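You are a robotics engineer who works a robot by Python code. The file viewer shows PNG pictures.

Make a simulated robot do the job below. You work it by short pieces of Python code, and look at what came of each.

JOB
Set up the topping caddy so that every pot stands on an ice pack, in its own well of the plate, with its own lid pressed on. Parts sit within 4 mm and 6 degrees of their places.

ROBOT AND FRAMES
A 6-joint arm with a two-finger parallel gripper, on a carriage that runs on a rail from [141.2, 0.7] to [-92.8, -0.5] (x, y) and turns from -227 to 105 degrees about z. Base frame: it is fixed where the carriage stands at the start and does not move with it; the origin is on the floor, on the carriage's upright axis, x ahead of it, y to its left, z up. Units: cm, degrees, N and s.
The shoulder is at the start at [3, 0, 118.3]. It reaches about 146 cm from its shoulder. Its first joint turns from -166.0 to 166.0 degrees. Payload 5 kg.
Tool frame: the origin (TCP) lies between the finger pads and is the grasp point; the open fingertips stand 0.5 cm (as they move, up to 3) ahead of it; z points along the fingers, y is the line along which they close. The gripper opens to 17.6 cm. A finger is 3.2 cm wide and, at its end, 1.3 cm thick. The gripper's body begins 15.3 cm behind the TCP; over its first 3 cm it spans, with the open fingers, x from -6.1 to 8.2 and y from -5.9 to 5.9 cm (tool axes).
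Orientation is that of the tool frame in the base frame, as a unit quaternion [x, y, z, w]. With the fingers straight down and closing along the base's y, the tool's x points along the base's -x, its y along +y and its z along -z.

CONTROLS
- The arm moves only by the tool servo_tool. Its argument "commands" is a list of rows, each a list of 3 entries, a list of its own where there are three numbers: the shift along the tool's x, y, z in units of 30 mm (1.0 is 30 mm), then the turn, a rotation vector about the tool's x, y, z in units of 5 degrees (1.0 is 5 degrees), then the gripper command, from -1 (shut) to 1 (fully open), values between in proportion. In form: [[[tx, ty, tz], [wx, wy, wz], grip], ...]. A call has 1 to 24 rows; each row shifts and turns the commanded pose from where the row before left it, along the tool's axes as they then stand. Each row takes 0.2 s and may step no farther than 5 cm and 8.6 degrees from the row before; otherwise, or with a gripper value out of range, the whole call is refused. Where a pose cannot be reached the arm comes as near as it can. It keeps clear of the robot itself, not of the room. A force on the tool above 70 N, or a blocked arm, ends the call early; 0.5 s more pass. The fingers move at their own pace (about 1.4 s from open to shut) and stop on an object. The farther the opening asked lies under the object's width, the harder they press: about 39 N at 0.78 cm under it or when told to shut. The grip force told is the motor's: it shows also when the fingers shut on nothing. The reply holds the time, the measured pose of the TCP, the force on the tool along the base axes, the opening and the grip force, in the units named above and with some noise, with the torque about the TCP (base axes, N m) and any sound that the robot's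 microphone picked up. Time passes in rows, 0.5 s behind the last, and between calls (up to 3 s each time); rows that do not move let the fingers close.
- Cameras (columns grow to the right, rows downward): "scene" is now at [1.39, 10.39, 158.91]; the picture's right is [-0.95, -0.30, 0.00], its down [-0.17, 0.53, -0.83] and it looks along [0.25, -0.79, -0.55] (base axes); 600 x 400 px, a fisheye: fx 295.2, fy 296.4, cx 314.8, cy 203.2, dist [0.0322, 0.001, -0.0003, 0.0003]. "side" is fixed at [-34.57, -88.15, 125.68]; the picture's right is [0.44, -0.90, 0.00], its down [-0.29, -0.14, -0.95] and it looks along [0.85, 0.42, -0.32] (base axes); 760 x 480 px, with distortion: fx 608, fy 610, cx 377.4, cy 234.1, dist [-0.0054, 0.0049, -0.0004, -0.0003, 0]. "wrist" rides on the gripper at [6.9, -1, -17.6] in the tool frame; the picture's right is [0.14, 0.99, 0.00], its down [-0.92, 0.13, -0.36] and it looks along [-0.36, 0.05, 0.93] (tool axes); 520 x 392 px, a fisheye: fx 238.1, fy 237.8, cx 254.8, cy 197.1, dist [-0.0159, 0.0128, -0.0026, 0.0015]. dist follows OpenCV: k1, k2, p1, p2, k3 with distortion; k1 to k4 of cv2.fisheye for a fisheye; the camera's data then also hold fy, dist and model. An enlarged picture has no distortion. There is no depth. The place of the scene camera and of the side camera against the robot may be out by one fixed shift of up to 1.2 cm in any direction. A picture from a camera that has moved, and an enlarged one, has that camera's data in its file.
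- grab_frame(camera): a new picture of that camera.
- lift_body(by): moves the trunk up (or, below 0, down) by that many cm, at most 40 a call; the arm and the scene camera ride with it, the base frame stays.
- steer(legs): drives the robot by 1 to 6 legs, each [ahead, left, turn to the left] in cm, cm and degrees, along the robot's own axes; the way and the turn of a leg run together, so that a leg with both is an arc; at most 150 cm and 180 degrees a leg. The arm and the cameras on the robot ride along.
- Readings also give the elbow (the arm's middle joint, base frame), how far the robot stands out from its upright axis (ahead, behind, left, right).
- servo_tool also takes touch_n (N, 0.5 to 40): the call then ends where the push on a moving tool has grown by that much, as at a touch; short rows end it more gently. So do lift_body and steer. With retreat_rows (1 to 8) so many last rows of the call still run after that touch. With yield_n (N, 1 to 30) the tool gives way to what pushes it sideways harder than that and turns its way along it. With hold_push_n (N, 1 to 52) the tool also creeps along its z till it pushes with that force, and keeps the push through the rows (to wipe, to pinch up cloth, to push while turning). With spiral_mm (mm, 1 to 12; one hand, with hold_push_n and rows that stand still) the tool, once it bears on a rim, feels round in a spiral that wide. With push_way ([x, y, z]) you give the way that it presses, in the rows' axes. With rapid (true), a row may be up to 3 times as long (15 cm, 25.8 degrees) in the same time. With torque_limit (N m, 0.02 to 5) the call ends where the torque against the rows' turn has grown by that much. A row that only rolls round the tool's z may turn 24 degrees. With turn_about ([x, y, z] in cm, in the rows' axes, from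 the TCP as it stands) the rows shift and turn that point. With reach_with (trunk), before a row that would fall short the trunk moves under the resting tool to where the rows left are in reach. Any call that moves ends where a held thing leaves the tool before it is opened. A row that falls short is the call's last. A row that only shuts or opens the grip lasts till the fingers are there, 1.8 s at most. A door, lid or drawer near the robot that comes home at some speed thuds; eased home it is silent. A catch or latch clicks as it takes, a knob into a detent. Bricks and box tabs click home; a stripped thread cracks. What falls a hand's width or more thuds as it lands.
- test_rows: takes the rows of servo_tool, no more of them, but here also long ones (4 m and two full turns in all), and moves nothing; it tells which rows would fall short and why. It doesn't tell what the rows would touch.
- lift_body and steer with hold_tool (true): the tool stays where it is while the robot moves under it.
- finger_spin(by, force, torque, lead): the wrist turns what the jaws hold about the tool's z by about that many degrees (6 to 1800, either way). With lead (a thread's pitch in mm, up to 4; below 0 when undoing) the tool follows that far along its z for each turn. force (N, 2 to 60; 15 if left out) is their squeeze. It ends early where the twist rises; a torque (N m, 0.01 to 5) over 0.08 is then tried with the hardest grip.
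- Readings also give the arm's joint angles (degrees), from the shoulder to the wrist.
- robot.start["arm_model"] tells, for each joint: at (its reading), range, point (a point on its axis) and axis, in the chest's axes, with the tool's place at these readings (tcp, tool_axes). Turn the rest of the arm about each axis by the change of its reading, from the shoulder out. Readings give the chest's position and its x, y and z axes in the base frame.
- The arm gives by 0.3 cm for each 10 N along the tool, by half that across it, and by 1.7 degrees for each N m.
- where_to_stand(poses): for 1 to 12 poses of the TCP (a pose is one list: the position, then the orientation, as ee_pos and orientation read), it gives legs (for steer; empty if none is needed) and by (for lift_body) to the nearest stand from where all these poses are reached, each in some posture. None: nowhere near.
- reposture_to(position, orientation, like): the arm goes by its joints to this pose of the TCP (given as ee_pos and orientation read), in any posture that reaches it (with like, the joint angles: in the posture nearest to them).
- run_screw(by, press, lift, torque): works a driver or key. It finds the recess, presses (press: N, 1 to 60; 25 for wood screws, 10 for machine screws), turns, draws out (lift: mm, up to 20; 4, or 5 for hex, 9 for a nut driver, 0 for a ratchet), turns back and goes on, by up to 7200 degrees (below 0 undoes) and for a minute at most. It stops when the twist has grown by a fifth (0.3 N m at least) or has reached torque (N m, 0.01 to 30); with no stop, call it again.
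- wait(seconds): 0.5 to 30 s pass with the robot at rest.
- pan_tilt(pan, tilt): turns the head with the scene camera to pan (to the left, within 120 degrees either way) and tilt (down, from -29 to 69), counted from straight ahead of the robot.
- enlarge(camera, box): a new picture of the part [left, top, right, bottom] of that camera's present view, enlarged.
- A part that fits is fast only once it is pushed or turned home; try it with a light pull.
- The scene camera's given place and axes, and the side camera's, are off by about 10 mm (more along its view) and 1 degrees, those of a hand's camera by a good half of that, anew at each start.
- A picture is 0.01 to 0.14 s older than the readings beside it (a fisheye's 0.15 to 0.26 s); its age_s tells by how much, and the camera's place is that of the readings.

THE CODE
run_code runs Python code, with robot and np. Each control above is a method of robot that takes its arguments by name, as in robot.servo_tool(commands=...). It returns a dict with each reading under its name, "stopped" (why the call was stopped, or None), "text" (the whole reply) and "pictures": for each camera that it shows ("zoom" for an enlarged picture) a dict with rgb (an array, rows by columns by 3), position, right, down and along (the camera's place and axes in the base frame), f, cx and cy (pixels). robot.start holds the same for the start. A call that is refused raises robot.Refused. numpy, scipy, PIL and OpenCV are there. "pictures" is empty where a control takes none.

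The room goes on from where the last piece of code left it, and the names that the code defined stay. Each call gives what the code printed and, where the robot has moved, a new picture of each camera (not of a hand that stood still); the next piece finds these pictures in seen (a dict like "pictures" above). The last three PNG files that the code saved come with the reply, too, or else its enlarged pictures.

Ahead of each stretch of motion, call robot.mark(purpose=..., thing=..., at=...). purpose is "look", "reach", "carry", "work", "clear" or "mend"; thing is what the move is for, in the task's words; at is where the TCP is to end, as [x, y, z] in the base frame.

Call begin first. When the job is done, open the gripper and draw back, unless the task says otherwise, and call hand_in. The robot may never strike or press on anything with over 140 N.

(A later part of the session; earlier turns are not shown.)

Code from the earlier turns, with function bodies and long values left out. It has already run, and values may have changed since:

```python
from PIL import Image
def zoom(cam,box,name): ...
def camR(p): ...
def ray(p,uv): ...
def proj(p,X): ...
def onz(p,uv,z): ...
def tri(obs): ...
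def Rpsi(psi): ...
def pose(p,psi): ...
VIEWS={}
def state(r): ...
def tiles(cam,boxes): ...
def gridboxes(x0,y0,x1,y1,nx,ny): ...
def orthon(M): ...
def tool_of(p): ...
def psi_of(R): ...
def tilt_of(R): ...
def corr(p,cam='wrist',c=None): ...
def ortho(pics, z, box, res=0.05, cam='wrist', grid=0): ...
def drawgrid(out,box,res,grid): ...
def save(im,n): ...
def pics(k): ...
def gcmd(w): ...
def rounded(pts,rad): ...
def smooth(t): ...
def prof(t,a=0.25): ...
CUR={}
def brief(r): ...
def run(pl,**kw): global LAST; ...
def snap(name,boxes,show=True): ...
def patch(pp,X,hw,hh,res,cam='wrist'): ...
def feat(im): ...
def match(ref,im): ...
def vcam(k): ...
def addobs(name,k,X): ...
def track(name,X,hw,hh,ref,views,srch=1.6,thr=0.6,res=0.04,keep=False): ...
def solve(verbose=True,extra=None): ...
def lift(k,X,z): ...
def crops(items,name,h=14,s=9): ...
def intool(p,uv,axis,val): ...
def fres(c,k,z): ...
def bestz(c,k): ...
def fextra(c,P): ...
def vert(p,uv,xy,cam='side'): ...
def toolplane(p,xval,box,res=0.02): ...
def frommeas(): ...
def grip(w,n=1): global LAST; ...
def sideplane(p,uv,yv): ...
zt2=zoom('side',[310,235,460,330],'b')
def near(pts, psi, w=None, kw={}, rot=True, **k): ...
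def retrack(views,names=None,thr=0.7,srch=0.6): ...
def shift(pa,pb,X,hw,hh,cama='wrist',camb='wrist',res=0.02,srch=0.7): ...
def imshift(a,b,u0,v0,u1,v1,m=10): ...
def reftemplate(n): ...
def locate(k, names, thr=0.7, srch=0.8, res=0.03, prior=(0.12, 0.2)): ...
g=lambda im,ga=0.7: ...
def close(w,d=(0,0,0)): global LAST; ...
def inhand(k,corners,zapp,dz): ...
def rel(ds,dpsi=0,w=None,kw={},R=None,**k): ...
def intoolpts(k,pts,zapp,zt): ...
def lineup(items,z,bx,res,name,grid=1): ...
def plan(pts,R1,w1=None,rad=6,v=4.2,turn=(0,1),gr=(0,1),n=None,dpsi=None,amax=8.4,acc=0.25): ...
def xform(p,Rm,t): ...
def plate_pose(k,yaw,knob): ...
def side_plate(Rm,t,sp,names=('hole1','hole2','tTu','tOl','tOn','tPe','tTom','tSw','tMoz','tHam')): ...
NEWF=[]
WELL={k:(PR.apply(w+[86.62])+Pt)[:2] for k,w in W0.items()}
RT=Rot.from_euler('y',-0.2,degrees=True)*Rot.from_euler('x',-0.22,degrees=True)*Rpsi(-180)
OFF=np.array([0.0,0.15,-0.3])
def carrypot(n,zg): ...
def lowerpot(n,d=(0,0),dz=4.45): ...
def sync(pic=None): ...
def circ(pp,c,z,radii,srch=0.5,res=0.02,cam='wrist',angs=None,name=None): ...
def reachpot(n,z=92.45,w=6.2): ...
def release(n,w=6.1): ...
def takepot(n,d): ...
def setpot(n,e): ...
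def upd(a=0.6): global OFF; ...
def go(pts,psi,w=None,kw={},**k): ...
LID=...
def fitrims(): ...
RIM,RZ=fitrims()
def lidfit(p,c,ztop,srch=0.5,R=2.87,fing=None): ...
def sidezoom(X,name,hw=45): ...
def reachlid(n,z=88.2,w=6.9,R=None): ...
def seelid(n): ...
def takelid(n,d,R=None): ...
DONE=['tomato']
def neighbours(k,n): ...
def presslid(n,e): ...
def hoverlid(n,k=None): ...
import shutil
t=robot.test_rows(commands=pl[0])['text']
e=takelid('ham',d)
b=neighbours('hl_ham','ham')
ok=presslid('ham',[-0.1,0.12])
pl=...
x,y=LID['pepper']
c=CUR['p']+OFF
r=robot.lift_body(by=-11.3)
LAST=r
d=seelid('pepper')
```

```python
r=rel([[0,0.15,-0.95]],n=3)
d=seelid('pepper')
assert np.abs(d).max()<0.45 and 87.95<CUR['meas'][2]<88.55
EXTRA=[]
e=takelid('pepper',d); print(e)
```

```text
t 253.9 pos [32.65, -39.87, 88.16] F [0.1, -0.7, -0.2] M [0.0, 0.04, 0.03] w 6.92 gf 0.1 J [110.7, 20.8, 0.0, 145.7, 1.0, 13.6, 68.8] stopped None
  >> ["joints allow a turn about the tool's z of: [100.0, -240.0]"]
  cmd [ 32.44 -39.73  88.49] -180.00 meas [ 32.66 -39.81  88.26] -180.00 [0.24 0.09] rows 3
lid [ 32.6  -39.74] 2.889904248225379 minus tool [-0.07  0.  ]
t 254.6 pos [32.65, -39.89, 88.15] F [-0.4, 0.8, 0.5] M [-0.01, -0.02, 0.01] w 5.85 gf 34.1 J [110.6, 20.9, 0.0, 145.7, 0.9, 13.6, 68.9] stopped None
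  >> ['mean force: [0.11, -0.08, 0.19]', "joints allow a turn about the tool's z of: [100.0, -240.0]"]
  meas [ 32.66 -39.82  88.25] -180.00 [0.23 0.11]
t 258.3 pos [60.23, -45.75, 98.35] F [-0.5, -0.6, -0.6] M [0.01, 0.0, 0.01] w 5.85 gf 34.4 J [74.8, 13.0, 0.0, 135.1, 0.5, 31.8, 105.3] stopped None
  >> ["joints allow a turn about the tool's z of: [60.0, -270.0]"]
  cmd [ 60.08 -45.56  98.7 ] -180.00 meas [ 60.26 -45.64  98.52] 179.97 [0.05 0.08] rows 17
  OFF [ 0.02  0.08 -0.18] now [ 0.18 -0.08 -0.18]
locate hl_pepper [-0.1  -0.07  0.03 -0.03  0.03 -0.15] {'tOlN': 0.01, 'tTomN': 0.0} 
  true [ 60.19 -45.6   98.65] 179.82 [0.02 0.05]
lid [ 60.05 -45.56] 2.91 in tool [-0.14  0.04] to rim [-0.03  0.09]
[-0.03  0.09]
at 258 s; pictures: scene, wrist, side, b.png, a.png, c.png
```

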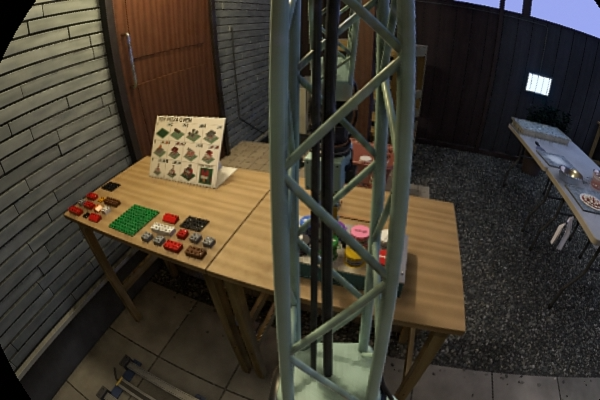

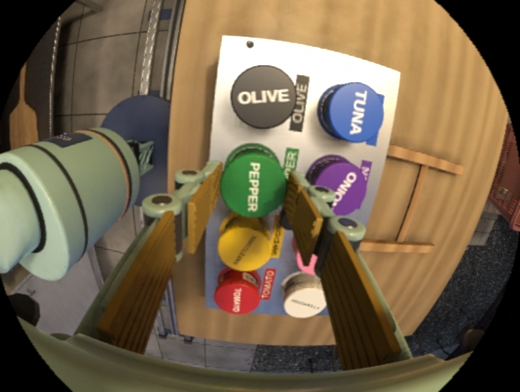

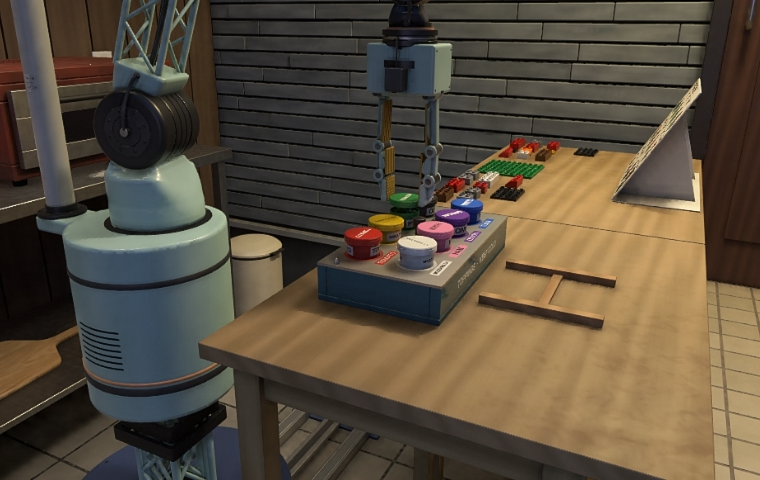

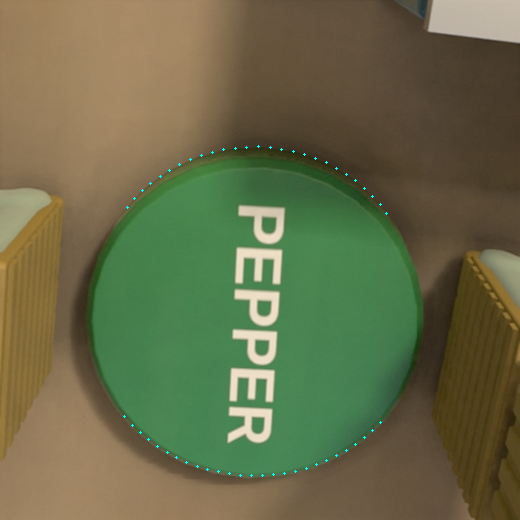

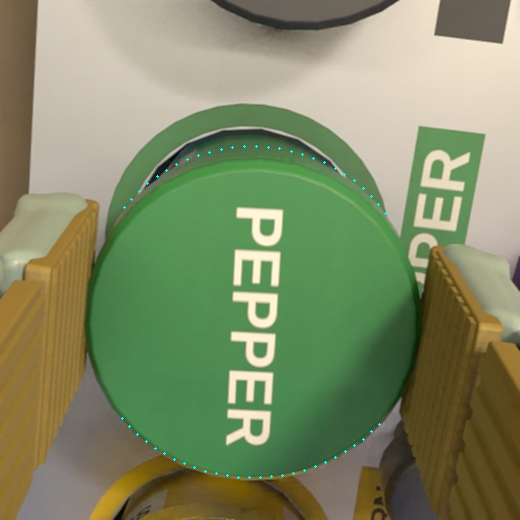

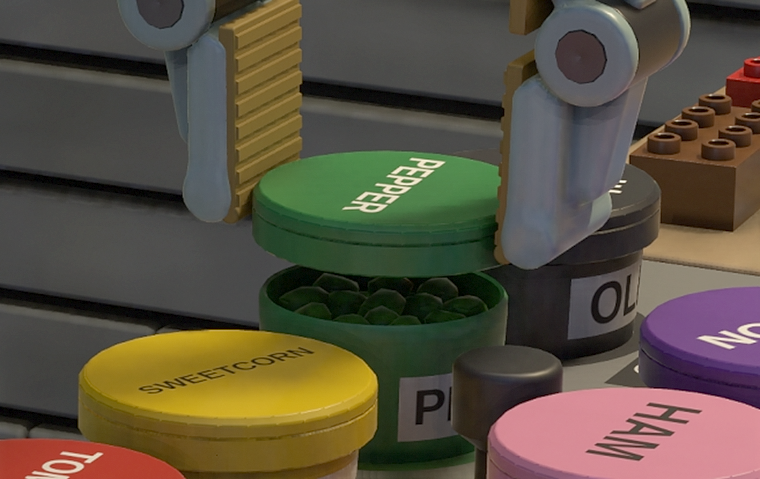

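```python
ok=presslid('pepper',[-0.04,0.13]); assert ok
release('pepper lid',6.6); DONE.append('pepper')
c=CUR['p']+OFF
robot.mark(purpose='clear',thing='topping caddy',at=[60,-47,113])
r=go([[c[0],c[1],104],[60,-47,113]],RT,17.6,rad=3,v=2.6,gr=(0.4,0.9))
v=snap('end',[[190,20,290,120],[270,30,380,140],[190,110,290,200],[270,120,370,210],[180,180,280,260],[260,190,350,270]])
locate('end',NEWF,thr=.68)
save(g(ortho(pics('end'),94.35,[35,78,-64,-37],0.04,grid=2)),'a')
pe=zoom('side',[305,185,515,330],'b')
```

```text
t 260.4 pos [60.25, -45.55, 96.66] F [0.6, 0.1, 0.8] M [-0.02, 0.02, 0.01] w 5.85 gf 34.0 J [74.7, 14.5, 0.0, 136.3, 0.4, 29.2, 105.4] stopped stopped in row 8: the force on the tool changed by as much as was asked; the commanded pose now lies on the row's line, as far along as the tool got
  >> ["joints allow a turn about the tool's z of: [60.0, -270.0]", 'heard: snap', "stopped in row 8: the force on the tool changed by as much as was asked; the commanded pose now lies on the row's line, as far along as the tool got"]
  cmd [ 60.04 -45.43  95.92] -180.00 meas [ 60.26 -45.51  96.8 ] -179.95 [0.1  0.02] rows 9
  cmd now [ 60.04 -45.43  96.98]
  gap 1.13 engaged 0.58
t 261.2 pos [60.25, -45.55, 96.65] F [-0.2, -0.4, 0.0] M [0.02, -0.01, -0.02] w 6.6 gf 0.2 J [74.7, 14.5, 0.0, 136.3, 0.4, 29.1, 105.4] stopped None
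  >> ['mean force: [0.33, 0.22, 0.31]', "joints allow a turn about the tool's z of: [60.0, -270.0]"]
  meas [ 60.25 -45.51  96.8 ] -179.94 [0.11 0.01]
t 263.4 pos [60.25, -47.27, 112.92] F [-0.4, -0.5, 0.4] M [0.01, 0.03, 0.01] w 17.52 gf 0.1 J [75.3, 4.3, 0.0, 123.6, 0.3, 52.2, 104.9] stopped None
  >> ["joints allow a turn about the tool's z of: [60.0, -270.0]"]
  cmd [ 59.98 -47.08 113.18] -180.00 meas [ 60.16 -47.25 112.99] -179.92 [0.06 0.09] rows 9
locate end [ 0.09  0.06 -0.17  0.05 -0.15 -0.33] {'tOlN': 0.01, 'tPeN': 0.03, 'tTomN': 0.01, 'tSwN': 0.02, 'tMozN': 0.01, 'tHamN': 0.01} 
  true [ 60.15 -47.16 112.81] 179.75 [0.21 0.13]
b (479, 760, 3) {'position': array([-34.57, -88.15, 125.68]), 'right': array([ 0.44, -0.9 ,  0.  ]), 'down': array([-0.29, -0.14, -0.95]), 'along': array([ 0.85,  0.42, -0.32]), 'f': 2014.3, 'cx': 271.6, 'cy': 162.0, 'age_s': 0.094}
at 263 s; pictures: scene, wrist, side, c.png, a.png, b.png
```

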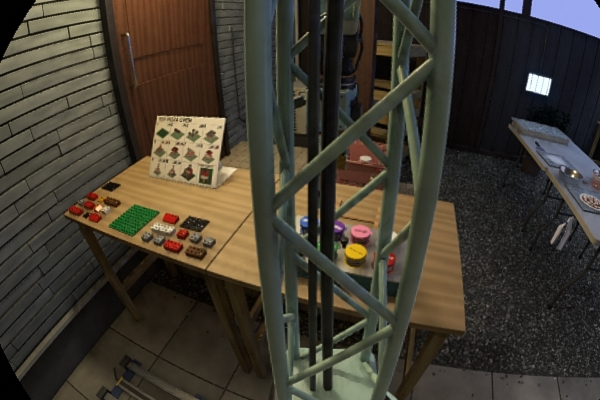

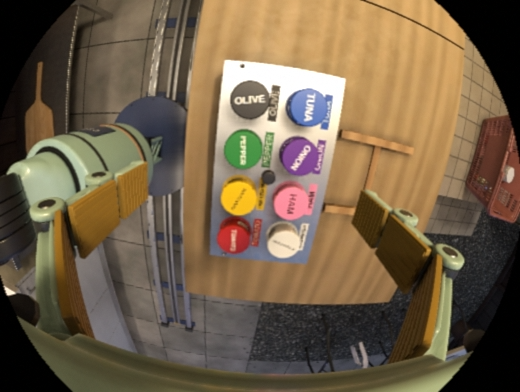

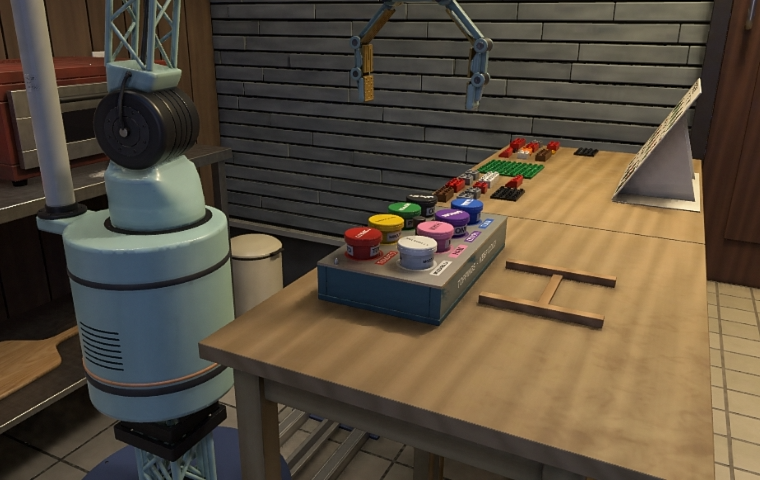

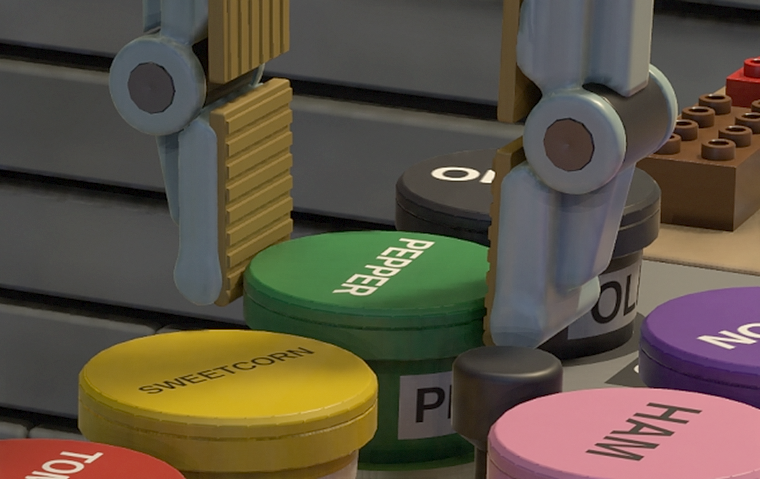

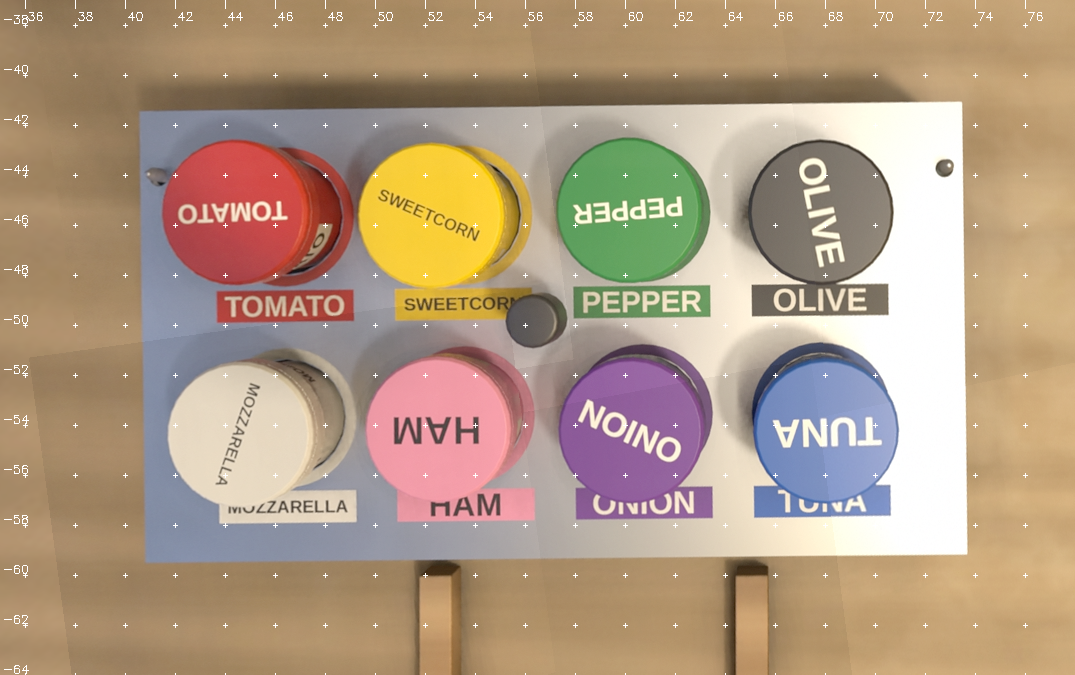

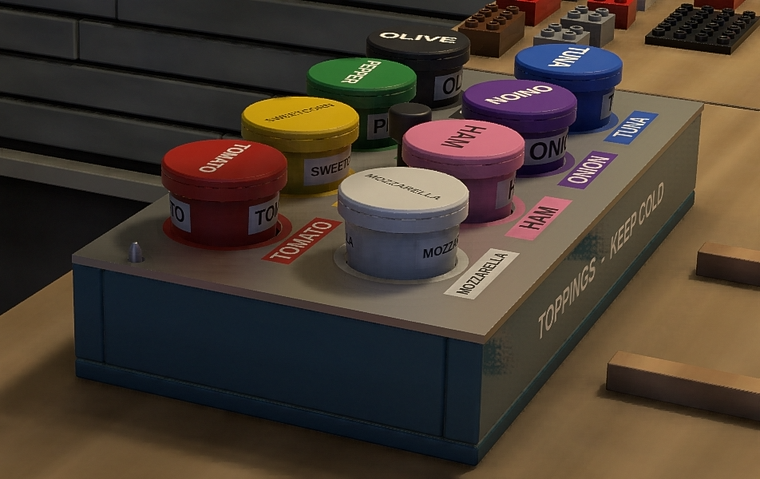

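```python
st=tiles('side',[[335,205,445,275],[380,185,495,257]])
cw=corr(VIEWS['end']['wrist'])['position']; cs=corr(st[0],'side')['position']
for n in RIM:
    best=max(tiles_:=VIEWS['end']['tiles'],key=lambda t:-np.abs(proj(corr(t),list(RIM[n])+[94.35])-260).max())
    c,rr,im=lidfit(best,RIM[n],94.4,srch=0.4)
    X=np.array([c[0],c[1],94.38]); d,s=match(patch(pics('end'),X,2.0,2.0,0.03),patch(st,X,2.7,2.7,0.03,'side'))
    Y=X+[d[0]*.03,-d[1]*.03,0]; a=(X-cw)/np.linalg.norm(X-cw); b=(Y-cs)/np.linalg.norm(Y-cs)
    tt=np.linalg.lstsq(np.c_[a,-b],cs-cw,rcond=None)[0]
    print(n,'off well',c-WELL[n],'top z %.2f'%((cw+a*tt[0])[2]/2+(cs+b*tt[1])[2]/2),'match %.2f'%s)
pb=robot.enlarge(camera='side',box=[310,235,460,330])['pictures']['zoom']
print('tray shift px',imshift(zt2,pb,30,230,170,345),imshift(zt2,pb,580,330,700,465))
save(g(st[0]['rgb']),'a'); save(g(st[1]['rgb']),'b')
```

```text
tomato off well [-0.08  0.17] top z 94.48 match 0.97
sweetcorn off well [ 0.01 -0.05] top z 94.49 match 0.93
ham off well [0.17 0.19] top z 94.48 match 0.98
mozzarella off well [0.04 0.05] top z 94.47 match 0.95
pepper off well [0.25 0.02] top z 94.49 match 0.97
onion off well [ 0.05 -0.05] top z 94.49 match 0.97
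olive off well [ 0.06 -0.1 ] top z 94.50 match 0.97
tuna off well [ 0.15 -0.22] top z 94.50 match 0.96
tray shift px (array([ 0.53, -0.25]), np.float32(0.94976807)) (array([ 0.19, -0.11]), np.float32(0.8033229))
at 263 s; pictures: a.png, b.png
```

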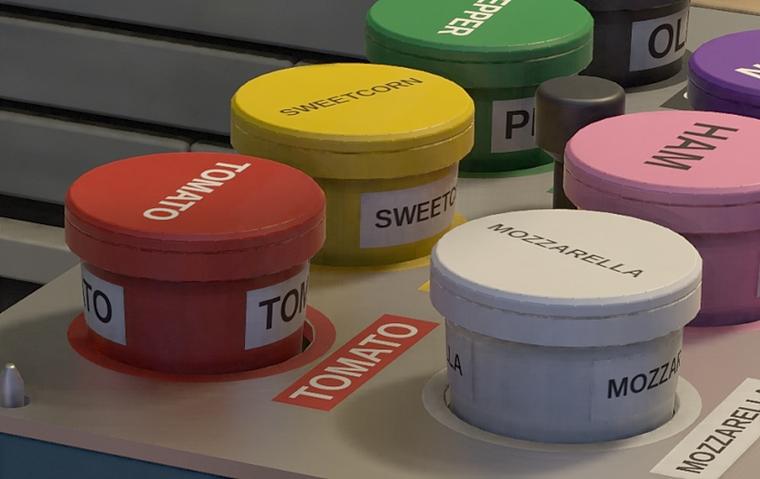

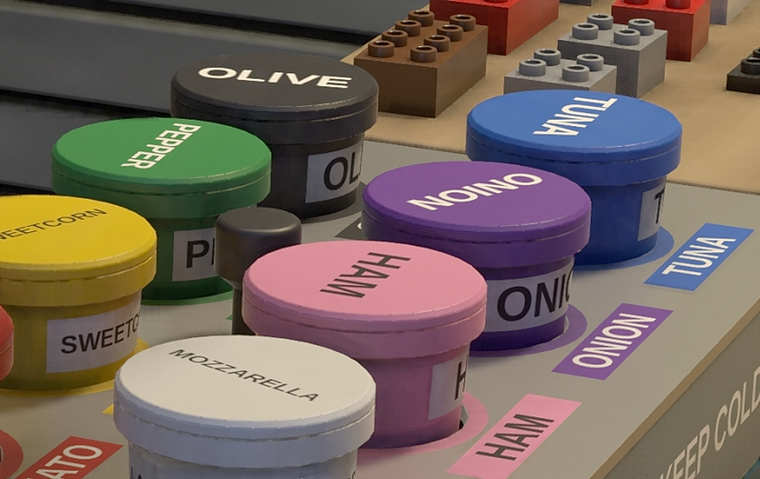

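Request:
hand_in()

```text
Handed in.
```

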